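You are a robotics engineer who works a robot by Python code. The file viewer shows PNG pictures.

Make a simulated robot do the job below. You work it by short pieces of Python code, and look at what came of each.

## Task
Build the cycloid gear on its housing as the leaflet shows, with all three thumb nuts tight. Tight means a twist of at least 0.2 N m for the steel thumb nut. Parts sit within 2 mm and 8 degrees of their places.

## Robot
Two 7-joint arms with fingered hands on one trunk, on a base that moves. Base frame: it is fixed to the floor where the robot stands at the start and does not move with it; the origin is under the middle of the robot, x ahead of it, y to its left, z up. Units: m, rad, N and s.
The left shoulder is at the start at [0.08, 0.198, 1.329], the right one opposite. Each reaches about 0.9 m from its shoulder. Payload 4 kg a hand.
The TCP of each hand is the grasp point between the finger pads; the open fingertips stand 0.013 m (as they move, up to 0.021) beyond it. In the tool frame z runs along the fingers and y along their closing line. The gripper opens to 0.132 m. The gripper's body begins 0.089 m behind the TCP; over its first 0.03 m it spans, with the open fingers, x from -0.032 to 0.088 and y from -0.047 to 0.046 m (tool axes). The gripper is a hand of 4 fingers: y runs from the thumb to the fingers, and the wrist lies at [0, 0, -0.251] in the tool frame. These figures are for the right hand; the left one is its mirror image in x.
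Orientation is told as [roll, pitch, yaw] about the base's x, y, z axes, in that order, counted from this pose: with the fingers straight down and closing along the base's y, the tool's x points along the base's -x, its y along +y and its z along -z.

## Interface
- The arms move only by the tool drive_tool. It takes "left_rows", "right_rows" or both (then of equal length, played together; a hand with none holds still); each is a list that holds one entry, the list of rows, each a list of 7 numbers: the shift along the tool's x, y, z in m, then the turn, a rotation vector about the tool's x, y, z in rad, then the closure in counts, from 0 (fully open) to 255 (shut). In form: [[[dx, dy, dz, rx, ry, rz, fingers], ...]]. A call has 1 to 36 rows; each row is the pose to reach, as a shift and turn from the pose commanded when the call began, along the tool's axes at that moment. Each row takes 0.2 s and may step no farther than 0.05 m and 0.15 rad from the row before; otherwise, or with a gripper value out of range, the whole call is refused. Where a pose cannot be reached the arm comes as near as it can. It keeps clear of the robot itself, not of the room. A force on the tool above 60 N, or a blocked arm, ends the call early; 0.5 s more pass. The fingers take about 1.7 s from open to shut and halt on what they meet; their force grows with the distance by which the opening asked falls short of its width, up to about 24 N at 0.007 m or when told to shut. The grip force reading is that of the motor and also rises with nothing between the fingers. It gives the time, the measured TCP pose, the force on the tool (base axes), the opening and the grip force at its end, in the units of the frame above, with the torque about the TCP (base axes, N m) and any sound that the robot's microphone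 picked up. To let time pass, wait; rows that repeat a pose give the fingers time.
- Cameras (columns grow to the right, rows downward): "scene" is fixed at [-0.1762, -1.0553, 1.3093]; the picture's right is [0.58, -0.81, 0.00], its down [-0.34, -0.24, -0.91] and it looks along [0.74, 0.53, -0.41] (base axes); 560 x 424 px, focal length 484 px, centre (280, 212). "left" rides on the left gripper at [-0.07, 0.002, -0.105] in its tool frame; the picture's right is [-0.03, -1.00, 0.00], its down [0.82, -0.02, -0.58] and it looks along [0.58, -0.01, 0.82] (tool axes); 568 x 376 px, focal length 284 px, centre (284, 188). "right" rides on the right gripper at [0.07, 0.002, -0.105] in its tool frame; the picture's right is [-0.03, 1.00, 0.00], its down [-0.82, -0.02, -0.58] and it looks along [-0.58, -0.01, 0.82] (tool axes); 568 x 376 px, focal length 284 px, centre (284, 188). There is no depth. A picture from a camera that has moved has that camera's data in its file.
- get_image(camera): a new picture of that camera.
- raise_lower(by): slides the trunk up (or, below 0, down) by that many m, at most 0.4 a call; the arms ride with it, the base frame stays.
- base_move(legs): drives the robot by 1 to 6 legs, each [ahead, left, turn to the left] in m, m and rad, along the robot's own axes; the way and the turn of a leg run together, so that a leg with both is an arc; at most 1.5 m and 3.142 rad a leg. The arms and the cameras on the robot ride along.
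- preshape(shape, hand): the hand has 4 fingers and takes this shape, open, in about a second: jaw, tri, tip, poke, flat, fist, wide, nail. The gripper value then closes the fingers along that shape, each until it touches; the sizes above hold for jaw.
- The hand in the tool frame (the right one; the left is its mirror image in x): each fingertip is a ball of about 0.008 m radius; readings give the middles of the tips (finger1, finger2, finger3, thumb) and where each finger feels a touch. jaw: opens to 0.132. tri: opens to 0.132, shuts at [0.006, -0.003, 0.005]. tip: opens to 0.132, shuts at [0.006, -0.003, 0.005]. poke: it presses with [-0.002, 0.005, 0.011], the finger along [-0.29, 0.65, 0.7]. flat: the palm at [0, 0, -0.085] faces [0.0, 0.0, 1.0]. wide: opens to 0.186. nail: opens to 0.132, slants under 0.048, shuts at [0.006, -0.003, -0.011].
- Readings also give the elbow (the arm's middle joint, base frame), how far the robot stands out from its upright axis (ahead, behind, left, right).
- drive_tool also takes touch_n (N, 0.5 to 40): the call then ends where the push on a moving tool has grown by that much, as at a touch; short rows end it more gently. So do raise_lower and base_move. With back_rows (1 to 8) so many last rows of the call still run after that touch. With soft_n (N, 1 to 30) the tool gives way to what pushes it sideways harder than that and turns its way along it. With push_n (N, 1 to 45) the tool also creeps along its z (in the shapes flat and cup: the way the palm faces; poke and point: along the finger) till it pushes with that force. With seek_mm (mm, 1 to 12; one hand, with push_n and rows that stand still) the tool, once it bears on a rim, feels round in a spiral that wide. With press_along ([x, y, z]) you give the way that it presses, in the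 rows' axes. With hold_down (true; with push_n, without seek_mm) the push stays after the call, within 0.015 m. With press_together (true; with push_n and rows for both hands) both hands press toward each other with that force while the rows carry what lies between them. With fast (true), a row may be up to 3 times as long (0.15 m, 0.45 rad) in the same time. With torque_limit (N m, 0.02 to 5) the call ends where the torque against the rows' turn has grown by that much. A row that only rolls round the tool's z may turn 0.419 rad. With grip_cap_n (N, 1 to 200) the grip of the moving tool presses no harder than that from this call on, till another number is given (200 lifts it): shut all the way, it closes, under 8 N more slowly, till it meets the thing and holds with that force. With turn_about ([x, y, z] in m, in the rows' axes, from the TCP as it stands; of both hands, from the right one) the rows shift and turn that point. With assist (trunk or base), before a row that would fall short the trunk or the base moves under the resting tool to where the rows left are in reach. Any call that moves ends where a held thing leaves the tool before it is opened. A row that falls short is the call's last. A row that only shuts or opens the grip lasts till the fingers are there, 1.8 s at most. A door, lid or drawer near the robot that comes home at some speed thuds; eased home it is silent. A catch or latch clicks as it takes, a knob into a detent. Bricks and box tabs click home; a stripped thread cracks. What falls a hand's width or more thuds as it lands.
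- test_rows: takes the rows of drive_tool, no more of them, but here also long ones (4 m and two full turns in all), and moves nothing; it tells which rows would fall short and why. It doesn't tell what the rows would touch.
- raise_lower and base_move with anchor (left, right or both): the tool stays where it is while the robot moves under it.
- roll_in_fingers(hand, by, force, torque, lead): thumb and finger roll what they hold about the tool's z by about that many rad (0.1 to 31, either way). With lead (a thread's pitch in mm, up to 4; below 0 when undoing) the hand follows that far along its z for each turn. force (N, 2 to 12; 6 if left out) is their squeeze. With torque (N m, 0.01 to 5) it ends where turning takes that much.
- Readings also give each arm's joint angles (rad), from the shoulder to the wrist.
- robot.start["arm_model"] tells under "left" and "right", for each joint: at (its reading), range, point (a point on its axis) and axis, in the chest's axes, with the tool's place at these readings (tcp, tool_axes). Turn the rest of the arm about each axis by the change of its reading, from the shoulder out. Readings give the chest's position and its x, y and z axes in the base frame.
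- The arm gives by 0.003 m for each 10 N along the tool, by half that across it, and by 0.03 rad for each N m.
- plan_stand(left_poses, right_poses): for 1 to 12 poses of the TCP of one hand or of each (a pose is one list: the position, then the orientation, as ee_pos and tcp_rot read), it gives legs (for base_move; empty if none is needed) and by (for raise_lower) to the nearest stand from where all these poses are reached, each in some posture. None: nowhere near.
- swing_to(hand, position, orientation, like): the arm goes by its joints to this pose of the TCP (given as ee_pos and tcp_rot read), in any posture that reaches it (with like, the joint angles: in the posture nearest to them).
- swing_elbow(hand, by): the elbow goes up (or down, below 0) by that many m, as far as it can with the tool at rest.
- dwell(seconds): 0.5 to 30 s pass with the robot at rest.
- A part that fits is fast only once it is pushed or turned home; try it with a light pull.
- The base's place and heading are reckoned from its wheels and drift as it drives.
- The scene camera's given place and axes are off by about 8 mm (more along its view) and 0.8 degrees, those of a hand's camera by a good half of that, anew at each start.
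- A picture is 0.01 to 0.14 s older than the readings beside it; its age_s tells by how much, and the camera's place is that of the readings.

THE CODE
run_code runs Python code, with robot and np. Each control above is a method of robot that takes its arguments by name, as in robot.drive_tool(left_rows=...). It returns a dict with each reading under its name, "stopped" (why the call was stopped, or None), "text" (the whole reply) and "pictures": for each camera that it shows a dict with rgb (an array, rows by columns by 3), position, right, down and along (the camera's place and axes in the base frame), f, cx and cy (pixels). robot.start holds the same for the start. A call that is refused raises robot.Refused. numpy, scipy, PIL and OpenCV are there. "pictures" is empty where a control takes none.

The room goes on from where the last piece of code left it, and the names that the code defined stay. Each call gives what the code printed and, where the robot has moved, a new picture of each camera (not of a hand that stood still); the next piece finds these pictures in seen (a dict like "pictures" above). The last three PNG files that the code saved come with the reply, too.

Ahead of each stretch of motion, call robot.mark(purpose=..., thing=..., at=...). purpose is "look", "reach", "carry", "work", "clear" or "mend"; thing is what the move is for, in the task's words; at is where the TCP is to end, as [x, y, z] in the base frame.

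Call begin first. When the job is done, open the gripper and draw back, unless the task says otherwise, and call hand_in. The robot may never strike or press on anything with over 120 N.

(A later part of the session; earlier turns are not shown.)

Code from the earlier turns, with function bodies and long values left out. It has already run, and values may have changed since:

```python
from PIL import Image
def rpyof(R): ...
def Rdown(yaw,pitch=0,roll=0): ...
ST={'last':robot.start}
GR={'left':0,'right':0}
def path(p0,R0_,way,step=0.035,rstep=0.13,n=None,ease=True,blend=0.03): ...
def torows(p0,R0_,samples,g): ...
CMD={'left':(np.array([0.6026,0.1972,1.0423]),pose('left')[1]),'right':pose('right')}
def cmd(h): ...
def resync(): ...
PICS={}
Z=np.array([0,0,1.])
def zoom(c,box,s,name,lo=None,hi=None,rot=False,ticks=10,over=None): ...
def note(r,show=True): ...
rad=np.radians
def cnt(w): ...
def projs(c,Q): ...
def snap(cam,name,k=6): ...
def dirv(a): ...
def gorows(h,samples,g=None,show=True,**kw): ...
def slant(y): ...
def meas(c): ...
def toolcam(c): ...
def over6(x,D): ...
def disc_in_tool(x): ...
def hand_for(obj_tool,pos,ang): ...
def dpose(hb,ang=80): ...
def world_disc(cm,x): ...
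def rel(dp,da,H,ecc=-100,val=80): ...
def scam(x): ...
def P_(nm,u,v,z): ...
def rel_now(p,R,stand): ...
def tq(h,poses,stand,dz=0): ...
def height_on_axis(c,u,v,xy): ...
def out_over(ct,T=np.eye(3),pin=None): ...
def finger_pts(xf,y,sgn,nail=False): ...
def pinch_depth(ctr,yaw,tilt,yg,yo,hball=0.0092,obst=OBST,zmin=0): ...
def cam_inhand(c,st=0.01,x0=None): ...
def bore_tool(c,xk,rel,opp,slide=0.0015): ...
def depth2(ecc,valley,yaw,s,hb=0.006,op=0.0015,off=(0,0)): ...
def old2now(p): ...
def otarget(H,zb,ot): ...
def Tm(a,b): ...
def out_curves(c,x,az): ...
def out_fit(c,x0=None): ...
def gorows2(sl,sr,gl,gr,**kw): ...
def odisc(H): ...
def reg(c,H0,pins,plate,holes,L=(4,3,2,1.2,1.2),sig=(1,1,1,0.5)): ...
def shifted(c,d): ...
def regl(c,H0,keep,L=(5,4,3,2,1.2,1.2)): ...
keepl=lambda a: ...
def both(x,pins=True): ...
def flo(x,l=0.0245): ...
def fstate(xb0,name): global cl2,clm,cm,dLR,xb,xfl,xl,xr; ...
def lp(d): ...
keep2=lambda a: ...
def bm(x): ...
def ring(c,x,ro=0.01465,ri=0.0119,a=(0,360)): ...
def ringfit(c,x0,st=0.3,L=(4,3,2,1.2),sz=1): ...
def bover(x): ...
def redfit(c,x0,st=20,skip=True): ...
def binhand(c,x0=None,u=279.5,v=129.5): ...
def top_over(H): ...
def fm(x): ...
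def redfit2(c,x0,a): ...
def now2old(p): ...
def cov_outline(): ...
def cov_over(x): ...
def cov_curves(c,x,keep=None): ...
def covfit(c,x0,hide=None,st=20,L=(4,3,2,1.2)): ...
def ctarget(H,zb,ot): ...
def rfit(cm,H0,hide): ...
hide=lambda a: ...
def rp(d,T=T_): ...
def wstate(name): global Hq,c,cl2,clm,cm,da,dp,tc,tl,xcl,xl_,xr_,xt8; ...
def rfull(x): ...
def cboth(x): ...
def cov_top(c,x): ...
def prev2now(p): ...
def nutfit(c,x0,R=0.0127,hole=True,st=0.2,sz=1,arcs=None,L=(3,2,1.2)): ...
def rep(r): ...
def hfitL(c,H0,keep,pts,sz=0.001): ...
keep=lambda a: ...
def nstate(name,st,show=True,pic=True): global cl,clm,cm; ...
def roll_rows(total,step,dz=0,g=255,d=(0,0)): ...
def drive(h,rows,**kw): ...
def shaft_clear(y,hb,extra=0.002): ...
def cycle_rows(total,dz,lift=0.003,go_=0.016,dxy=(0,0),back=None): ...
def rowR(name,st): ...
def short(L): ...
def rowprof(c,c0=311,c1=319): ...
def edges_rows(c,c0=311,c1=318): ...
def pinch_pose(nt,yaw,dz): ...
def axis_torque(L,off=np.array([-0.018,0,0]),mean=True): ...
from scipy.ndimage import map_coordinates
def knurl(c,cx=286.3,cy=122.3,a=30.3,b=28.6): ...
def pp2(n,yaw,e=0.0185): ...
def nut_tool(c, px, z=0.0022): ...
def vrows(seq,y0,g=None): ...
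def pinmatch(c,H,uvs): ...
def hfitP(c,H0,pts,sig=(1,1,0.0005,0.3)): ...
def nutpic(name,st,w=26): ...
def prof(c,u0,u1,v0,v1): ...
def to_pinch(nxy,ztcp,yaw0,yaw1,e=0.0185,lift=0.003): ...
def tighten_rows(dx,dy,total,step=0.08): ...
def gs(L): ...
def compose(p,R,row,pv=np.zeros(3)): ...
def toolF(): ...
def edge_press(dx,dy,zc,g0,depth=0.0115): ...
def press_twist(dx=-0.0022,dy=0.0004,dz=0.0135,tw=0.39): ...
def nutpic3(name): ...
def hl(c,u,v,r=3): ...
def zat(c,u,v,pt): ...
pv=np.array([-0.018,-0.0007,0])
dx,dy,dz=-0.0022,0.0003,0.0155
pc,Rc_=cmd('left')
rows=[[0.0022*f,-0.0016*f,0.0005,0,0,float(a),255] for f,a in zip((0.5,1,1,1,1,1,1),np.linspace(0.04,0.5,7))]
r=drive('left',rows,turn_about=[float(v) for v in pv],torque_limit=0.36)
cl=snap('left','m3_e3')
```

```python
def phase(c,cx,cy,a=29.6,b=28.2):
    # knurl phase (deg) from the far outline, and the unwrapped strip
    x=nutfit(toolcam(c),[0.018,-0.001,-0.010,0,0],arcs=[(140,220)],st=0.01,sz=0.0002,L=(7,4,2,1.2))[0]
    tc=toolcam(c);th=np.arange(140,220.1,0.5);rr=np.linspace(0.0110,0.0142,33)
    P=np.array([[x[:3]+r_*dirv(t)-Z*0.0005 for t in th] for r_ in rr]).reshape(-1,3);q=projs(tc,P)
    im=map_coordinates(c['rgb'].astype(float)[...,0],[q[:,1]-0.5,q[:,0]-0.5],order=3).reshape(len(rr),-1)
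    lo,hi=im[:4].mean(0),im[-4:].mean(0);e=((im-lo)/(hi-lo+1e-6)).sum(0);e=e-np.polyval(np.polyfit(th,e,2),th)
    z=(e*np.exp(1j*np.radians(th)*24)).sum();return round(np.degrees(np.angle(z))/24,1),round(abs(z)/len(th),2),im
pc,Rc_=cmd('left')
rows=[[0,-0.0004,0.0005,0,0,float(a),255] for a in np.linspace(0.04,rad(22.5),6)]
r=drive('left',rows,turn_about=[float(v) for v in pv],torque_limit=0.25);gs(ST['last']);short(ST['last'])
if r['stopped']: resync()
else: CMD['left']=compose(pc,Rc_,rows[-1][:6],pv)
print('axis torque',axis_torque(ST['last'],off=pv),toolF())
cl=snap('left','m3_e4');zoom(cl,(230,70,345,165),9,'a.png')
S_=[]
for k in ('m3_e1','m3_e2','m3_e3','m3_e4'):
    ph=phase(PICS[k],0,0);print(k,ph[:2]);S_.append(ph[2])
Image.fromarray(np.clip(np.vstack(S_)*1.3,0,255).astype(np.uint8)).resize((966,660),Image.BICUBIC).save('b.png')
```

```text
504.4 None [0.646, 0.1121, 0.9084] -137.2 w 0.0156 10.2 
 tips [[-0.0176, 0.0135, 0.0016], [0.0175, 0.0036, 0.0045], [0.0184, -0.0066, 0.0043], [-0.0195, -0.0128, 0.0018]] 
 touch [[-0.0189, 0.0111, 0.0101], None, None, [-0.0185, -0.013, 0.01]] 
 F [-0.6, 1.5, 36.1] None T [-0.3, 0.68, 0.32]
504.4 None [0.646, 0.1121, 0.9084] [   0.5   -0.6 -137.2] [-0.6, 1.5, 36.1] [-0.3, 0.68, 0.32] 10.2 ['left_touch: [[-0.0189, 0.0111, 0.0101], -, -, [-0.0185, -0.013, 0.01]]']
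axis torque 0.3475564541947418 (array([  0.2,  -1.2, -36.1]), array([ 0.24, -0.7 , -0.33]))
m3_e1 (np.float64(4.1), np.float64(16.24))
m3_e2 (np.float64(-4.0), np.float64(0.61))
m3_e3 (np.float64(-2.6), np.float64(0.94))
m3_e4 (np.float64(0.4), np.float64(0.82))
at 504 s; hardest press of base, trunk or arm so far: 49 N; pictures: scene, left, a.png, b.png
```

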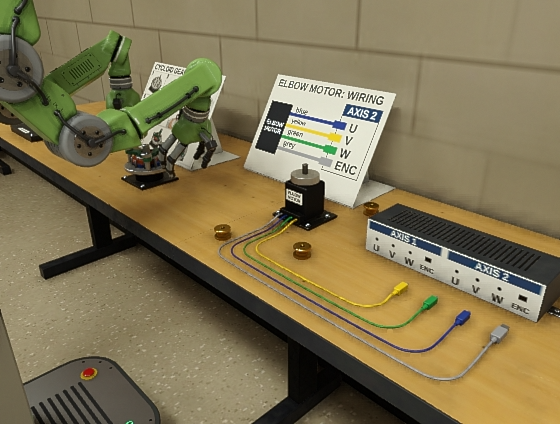

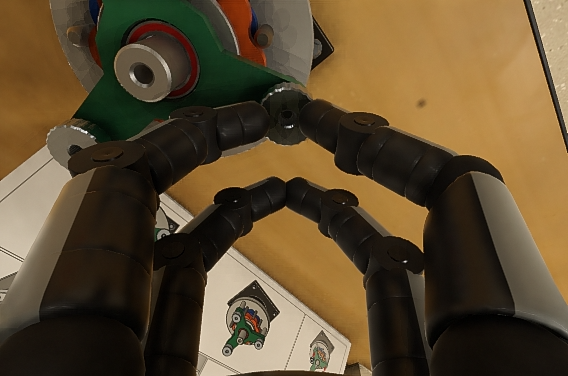

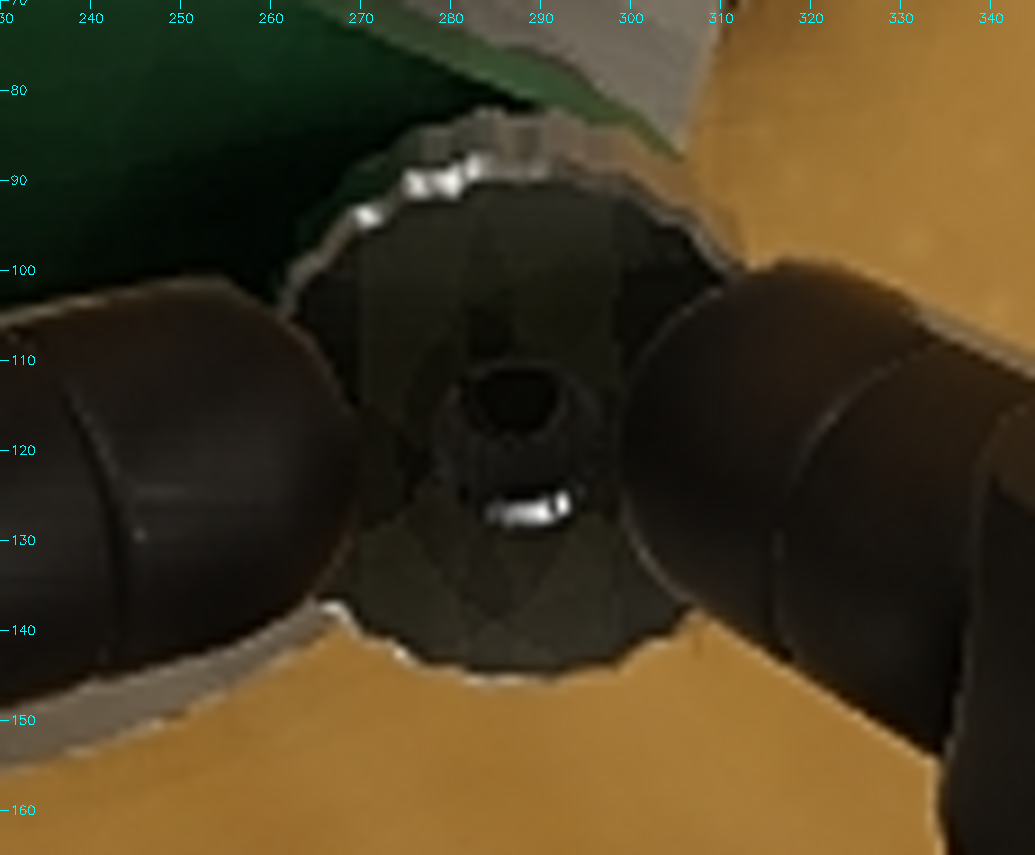

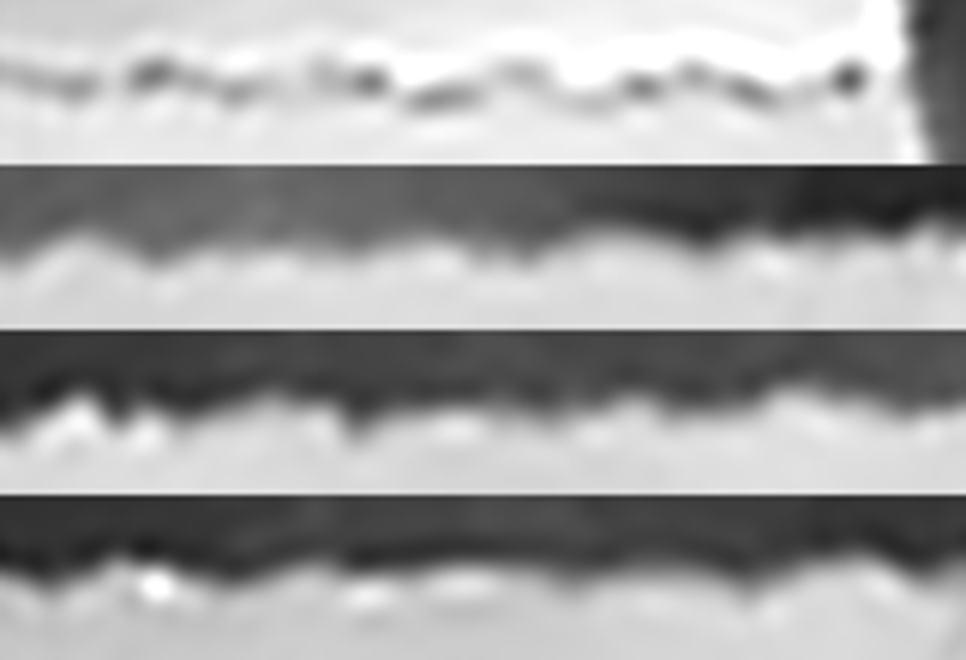

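```python
p,R=cmd('left');print(p,np.degrees(rpyof(R)))
sm=[(p+Z*0.008,R),(p+Z*0.017,R),(p+Z*0.03,R)]
end=np.array([0.585,0.10,1.03])
way=[(np.array([p[0]-0.005,p[1],0.965]),Rdown(rad(215))),(end,Rdown(rad(165)))]
sm+=path(sm[-1][0],R,way,0.022,0.11)
g=[255,cnt(0.017),cnt(0.017),cnt(0.03),cnt(0.04)]+[0]*(len(sm)-5)
t=robot.test_rows(left_rows=[torows(p,R,sm,g)])['text'].split('\n')[0];print(len(sm),t)
if t.startswith('every'):
    robot.mark(purpose='clear',thing='cycloid gear',at=[float(v) for v in end])
    r=gorows('left',sm,g,show=False);short(ST['last']);print(ST['last']['left_joint angles'],ST['last']['left_width'])
    cl=snap('left','fin_l',k=10);clm=meas(cl);q=projs(clm,np.array([[0.6553,0.0501,0.875]]))[0].astype(int);print(q)
    zoom(clm,(max(q[0]-100,0),max(q[1]-90,0),q[0]+100,q[1]+90),5,'a.png',ticks=0,lo=0,hi=200)
    cr=meas(snap('right','fin_r',k=12));zoom(cr,(210,190,355,300),8,'b.png',lo=0,hi=190,rot=True,ticks=0)
```

```text
[0.6446 0.114  0.8917] [   0.        0.     -137.9417]
14 left hand would fall short: row 12, 13, 14 (row 12: joint 3, 6 at its end (1 is at the shoulder); short by 0.007 m and 0.052 rad; the last pose is in reach with the trunk moved by 0.05 m; with assist the robot looks for a place from which the rows are in reach)
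at 504 s; hardest press of base, trunk or arm so far: 49 N; pictures: scene
```

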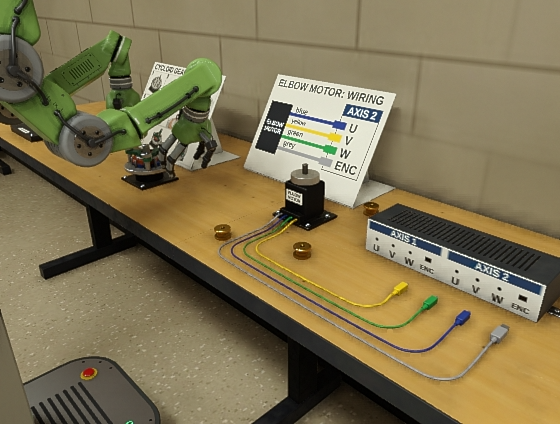

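```python
sm=[(p+Z*0.008,R),(p+Z*0.017,R),(p+Z*0.03,R)]
end=np.array([0.625,0.215,0.985])
way=[(np.array([p[0]-0.002,p[1]+0.01,0.955]),Rdown(rad(205))),(end,Rdown(rad(112)))]
sm+=path(sm[-1][0],R,way,0.022,0.125)
g=[255,cnt(0.017),cnt(0.017),cnt(0.03),cnt(0.04)]+[0]*(len(sm)-5)
t=robot.test_rows(left_rows=[torows(p,R,sm,g)])['text'].split('\n')[0];print(len(sm),t,np.round([s[0] for s in sm[2:8]],3))
if t.startswith('every'):
    robot.mark(purpose='clear',thing='cycloid gear',at=[float(v) for v in end])
    r=gorows('left',sm,g,show=False);short(ST['last']);print(ST['last']['left_joint angles'],ST['last']['left_width'])
    cl=snap('left','fin_l',k=10);clm=meas(cl);q=projs(clm,np.array([[0.6553,0.0501,0.875]]))[0].astype(int);print(q)
    zoom(clm,(max(q[0]-80,0),max(q[1]-70,0),q[0]+80,q[1]+70),7,'a.png',ticks=0,lo=0,hi=200,rot=True)
    cr=meas(snap('right','fin_r',k=12));zoom(cr,(210,190,355,300),8,'b.png',lo=0,hi=190,rot=True,ticks=0)
```

```text
20 left hand would fall short: row 12, 13, 14, 15, 16, 17, 18, 19, 20 (row 12: the arm would meet the robot's body; short by 0.008 m and 0.14 rad; the last pose is in reach with the trunk moved by 0.05 m; with assist the robot looks for a place from which the rows are in reach) [[0.645 0.114 0.922]
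 [0.644 0.116 0.929]
 [0.643 0.12  0.943]
 [0.642 0.125 0.953]
 [0.641 0.131 0.957]
 [0.64  0.138 0.96 ]]
at 504 s; hardest press of base, trunk or arm so far: 49 N; pictures: scene
```

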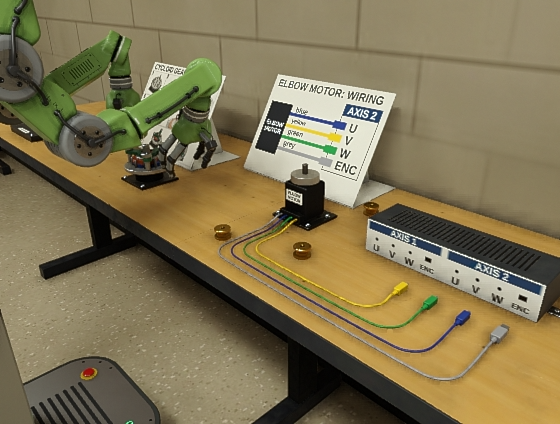

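```python
best=None
for end,yw in (([0.64,0.19,0.94],125),([0.65,0.19,0.94],135),([0.65,0.19,0.94],150),([0.655,0.17,0.94],165)):
    sm=[(p+Z*0.008,R),(p+Z*0.017,R),(p+Z*0.03,R)]
    way=[(np.array([p[0],p[1]+0.008,0.94]),Rdown(rad(208))),(np.array(end),Rdown(rad(yw)))]
    sm+=path(sm[-1][0],R,way,0.022,0.13)
    g=[255,cnt(0.017),cnt(0.017),cnt(0.03),cnt(0.04)]+[0]*(len(sm)-5)
    t=robot.test_rows(left_rows=[torows(p,R,sm,g)])['text'].split('\n')[0];print(end,yw,len(sm),t)
    if t.startswith('every') and best is None: best=(end,sm,g)
print([l for l in ST['last']['text'].split('\n') if 'trunk' in l or 'elbow' in l])
```

```text
[0.64, 0.19, 0.94] 125 18 every row is in reach
[0.65, 0.19, 0.94] 135 16 every row is in reach
[0.65, 0.19, 0.94] 150 14 every row is in reach
[0.655, 0.17, 0.94] 165 12 every row is in reach
['left_elbow: [0.3582, 0.1543, 1.0586]', 'right_elbow: [0.3153, -0.2369, 1.0601]', 'trunk travel left (down, up): [-0.76, 0.08]', 'hardest press of base, trunk or arm so far: 49 N']
at 504 s; hardest press of base, trunk or arm so far: 49 N; pictures: scene
```

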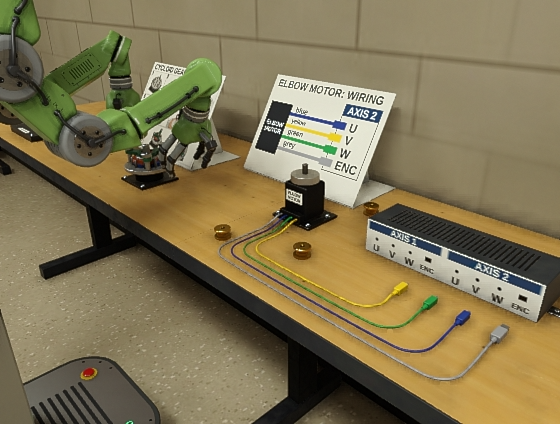

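```python
end=np.array([0.65,0.19,0.94])
sm=[(p+Z*0.008,R),(p+Z*0.017,R),(p+Z*0.03,R)]
way=[(np.array([p[0],p[1]+0.008,0.94]),Rdown(rad(208))),(end,Rdown(rad(135)))]
sm+=path(sm[-1][0],R,way,0.022,0.13)
g=[255,cnt(0.017),cnt(0.017),cnt(0.03),cnt(0.04)]+[0]*(len(sm)-5)
robot.mark(purpose='clear',thing='cycloid gear',at=[float(v) for v in end])
r=gorows('left',sm,g,show=False);short(ST['last']);print(ST['last']['left_joint angles'],ST['last']['left_width'])
cl=snap('left','fin_l',k=10);clm=meas(cl);q=projs(clm,np.array([[0.6553,0.0501,0.875]]))[0].astype(int);print(q)
zoom(clm,(max(q[0]-100,0),max(q[1]-80,0),q[0]+100,q[1]+80),6,'a.png',ticks=0,lo=0,hi=200,rot=True)
cr=meas(snap('right','fin_r',k=12));zoom(cr,(210,190,355,300),8,'b.png',lo=0,hi=190,rot=True,ticks=0)
```

```text
508.2 None [0.6503, 0.1897, 0.9402] [ -0.1   0.3 134.9] [0.3, -0.1, 1.5] [-0.01, -0.01, -0.01] 0.0 []
[0.22, -0.693, 1.395, 1.236, 2.154, 2.505, -0.297] 0.1318
[165 230]
at 508 s; hardest press of base, trunk or arm so far: 49 N; pictures: scene, left, a.png, b.png
```

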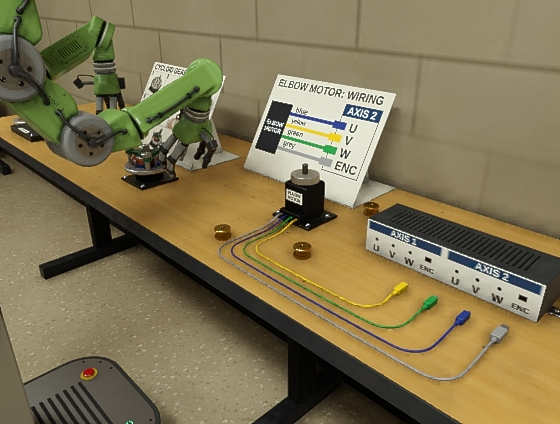

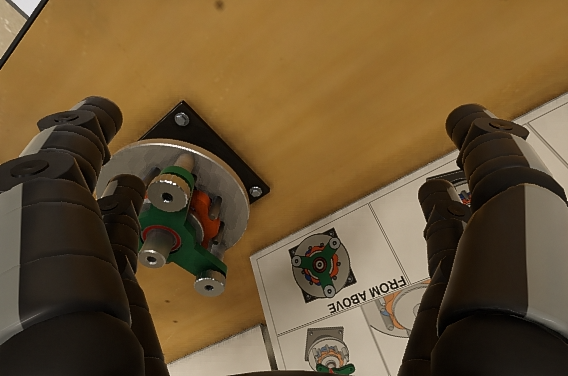

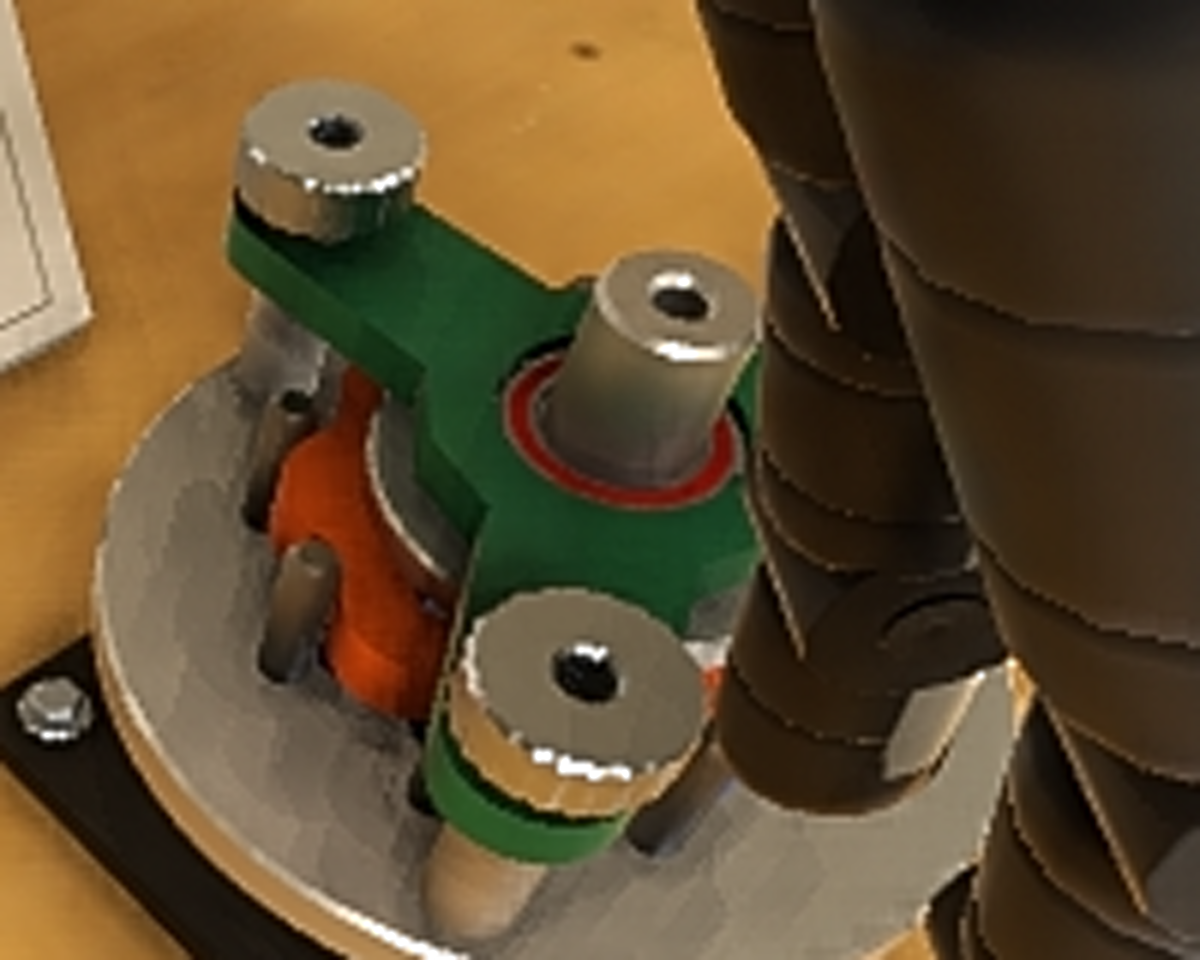

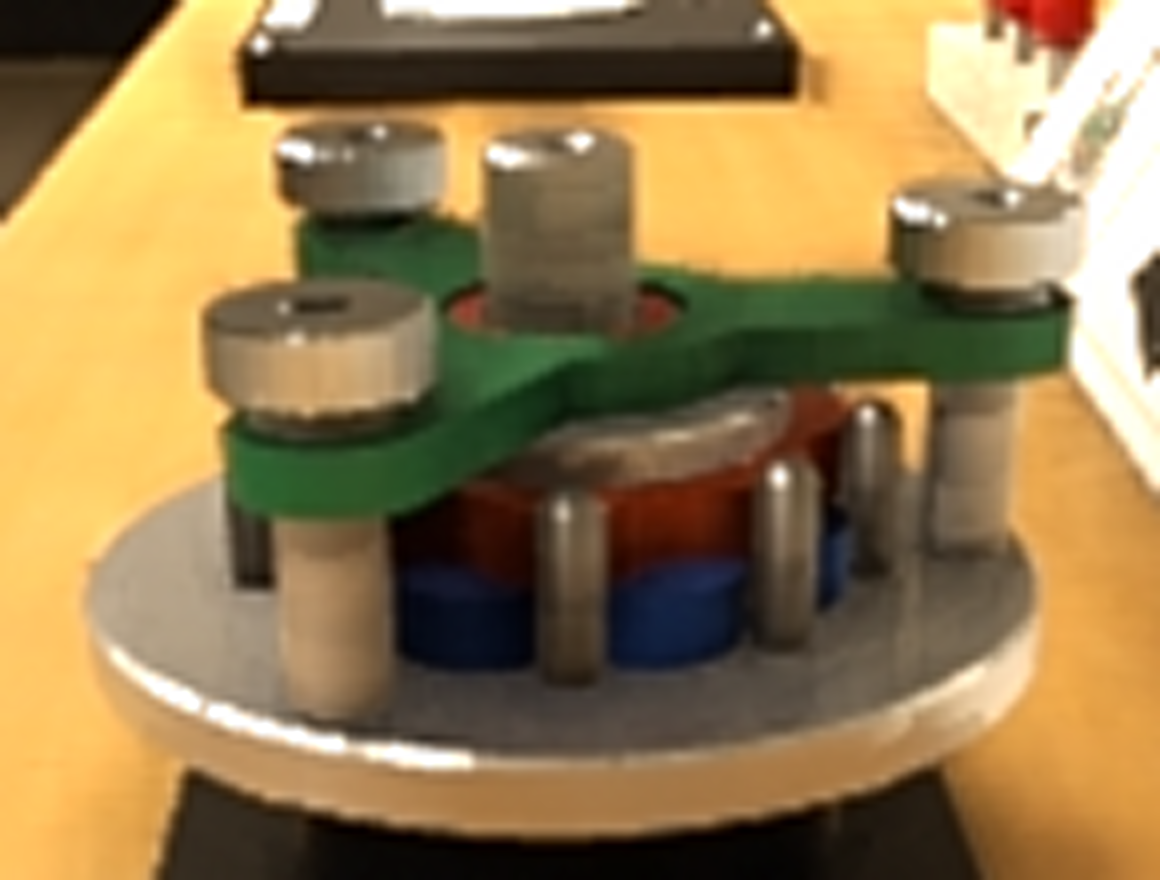

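```python
resync()
pl,Rl=cmd('left');pr,Rr=cmd('right')
el=np.array([0.655,0.30,0.955]);er=pr+np.array([0.0,-0.07,0.04])
sl=path(pl,Rl,[(el,Rdown(rad(175)))],n=8);sr=path(pr,Rr,[(er,Rr)],n=8)
rl,rr=torows(pl,Rl,sl,0),torows(pr,Rr,sr,0)
t=robot.test_rows(left_rows=[rl],right_rows=[rr])['text'].split('\n')[0];print(t)
if t.startswith('every'):
    robot.mark(purpose='clear',thing='cycloid gear',at=[float(v) for v in el])
    r=note(robot.drive_tool(left_rows=[rl],right_rows=[rr]),False);GR['left']=GR['right']=0;resync();print(r['stopped']);print(r['text'])
    cr=meas(snap('right','fin_r2',k=12));q=projs(cr,np.array([[0.6553,0.0501,0.875]]))[0].astype(int);zoom(cr,(q[0]-65,q[1]-50,q[0]+65,q[1]+50),8,'b.png',lo=0,hi=190,rot=True,ticks=0)
    cs=snap('scene','fin_s');Image.fromarray(np.vstack([PICS['s1']['rgb'],cs['rgb']])).resize((840,1272),Image.BICUBIC).save('c.png')
```

```text
every row is in reach
None
time: 510.2
left_ee_pos: [0.6557, 0.3001, 0.9546]
left_tcp_rot: [-0.006, 0.001, 3.062]
left_force: [-1.0, -0.3, 0.5]
left_ft_torque: [0.01, 0.01, 0.01]
left_width: 0.1318
left_grip_force: 0.0
left_shape: jaw
left_fingertips: [[-0.0177, 0.0744, 0.0049], [0.018, 0.0739, 0.0056], [0.0185, -0.0742, 0.0052], [-0.018, -0.0751, 0.0046]]
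left_joint angles: [0.527, -0.513, 1.342, 1.157, 2.056, 2.621, 0.007]
left_elbow: [0.3861, 0.185, 1.1176]
right_ee_pos: [0.6296, -0.218, 0.9377]
right_tcp_rot: [-0.001, -0.443, 1.451]
right_force: [0.0, -0.1, -0.1]
right_ft_torque: [-0.04, 0.0, -0.01]
right_width: 0.1309
right_grip_force: 0.1
right_shape: jaw
right_fingertips: [[0.0176, 0.0744, 0.0053], [-0.0173, 0.074, 0.0049], [-0.0178, -0.0733, 0.0065], [0.0192, -0.0743, 0.0054]]
right_joint angles: [0.136, -0.398, 1.011, 1.367, 2.517, 2.653, -1.054]
right_elbow: [0.3296, -0.248, 1.0808]
left joints allow a turn about the tool's z of: [3.142, -3.142]
right joints allow a turn about the tool's z of: [4.189, -2.094]
trunk travel left (down, up): [-0.76, 0.08]
robot x, y, heading: [0.2165, -0.0257, -0.126]
stands out: [0.516, 0.275, 0.465, 0.3]
chest position: [0.2192, -0.0255, 1.3503]
chest axes: [[0.9918, -0.1275, -0.0014], [0.1275, 0.9918, -0.0003], [0.0015, 0.0002, 1.0]]
hardest press of base, trunk or arm so far: 49 N
at 510 s; hardest press of base, trunk or arm so far: 49 N; pictures: scene, right, left, b.png, c.png
```

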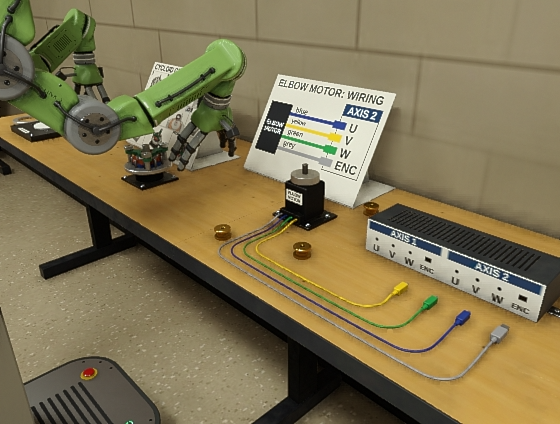

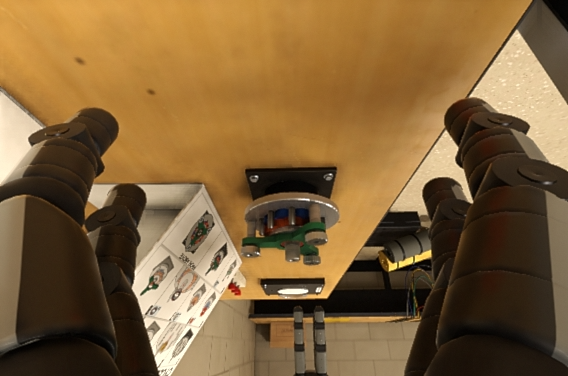

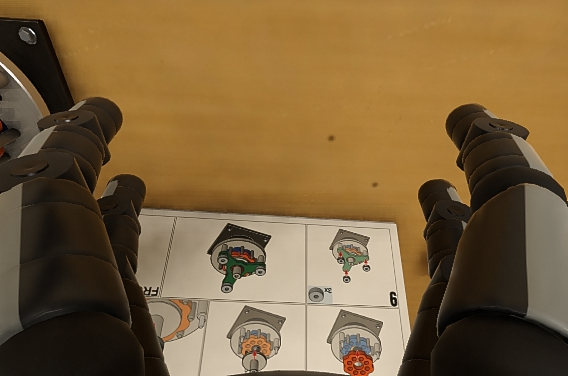

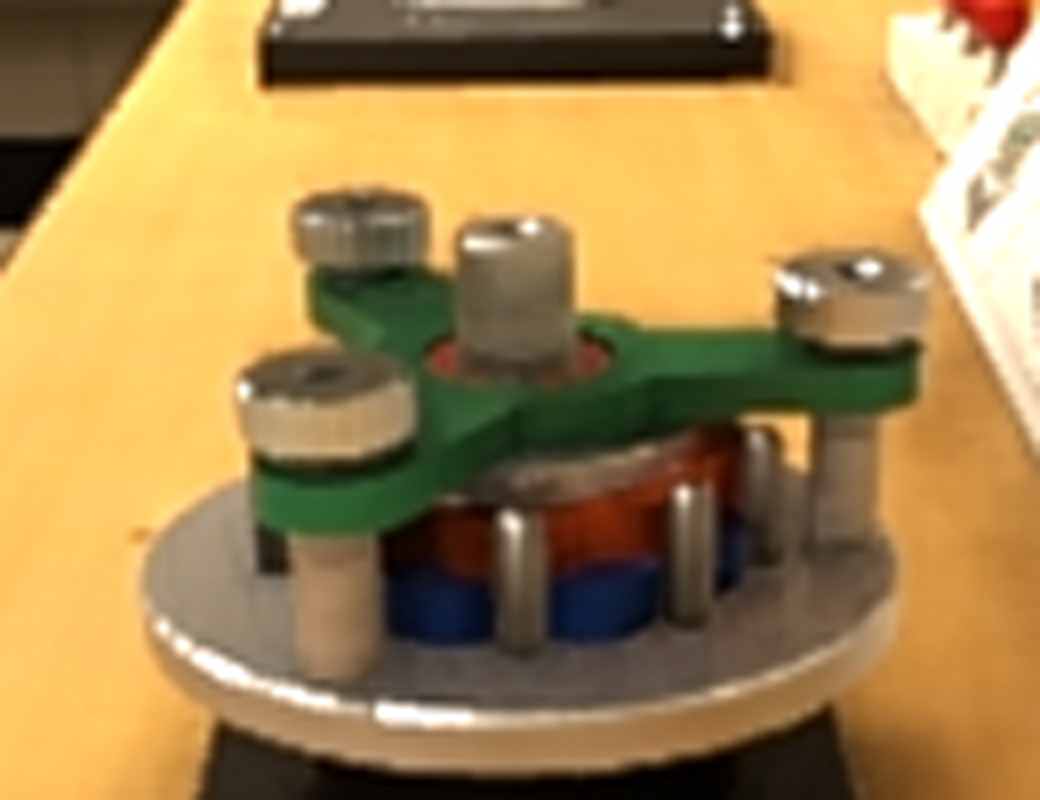

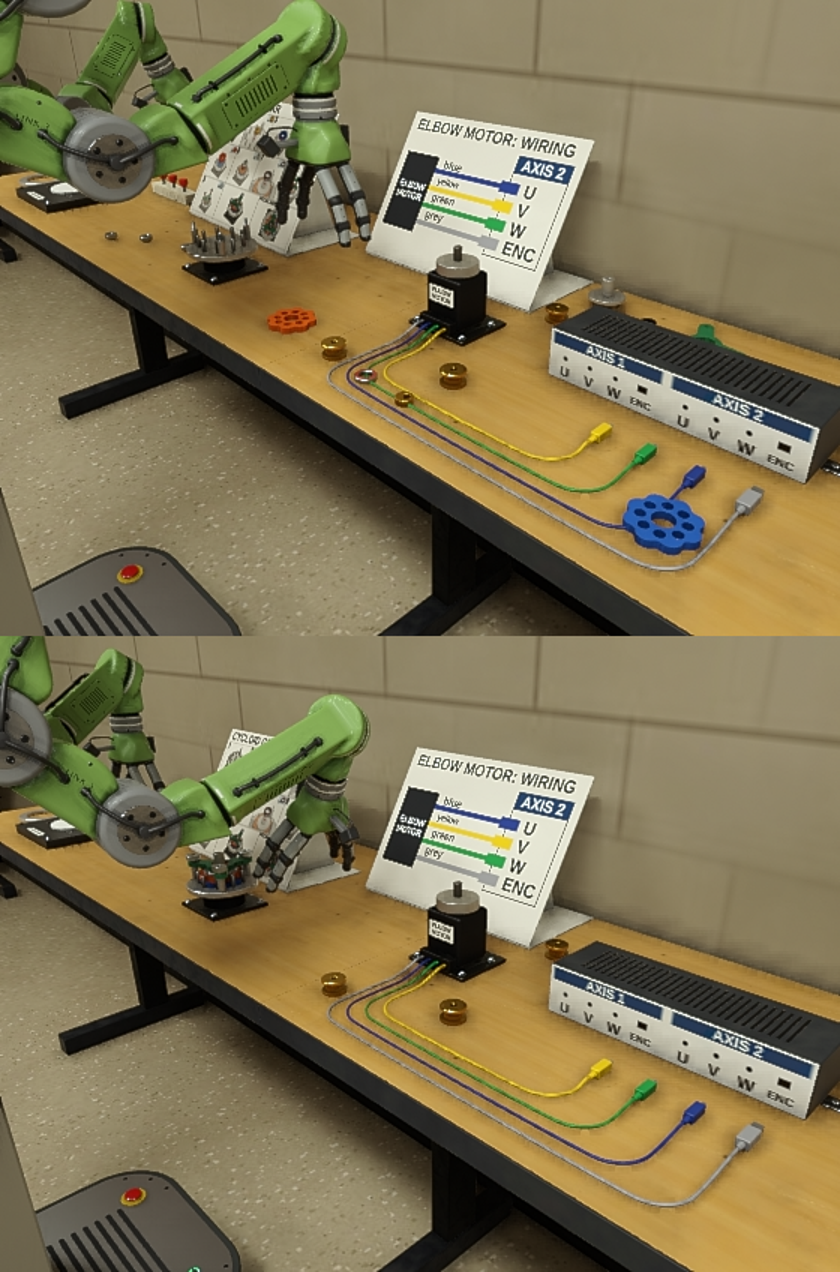

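Request:
hand_in()

```text
Handed in.
```

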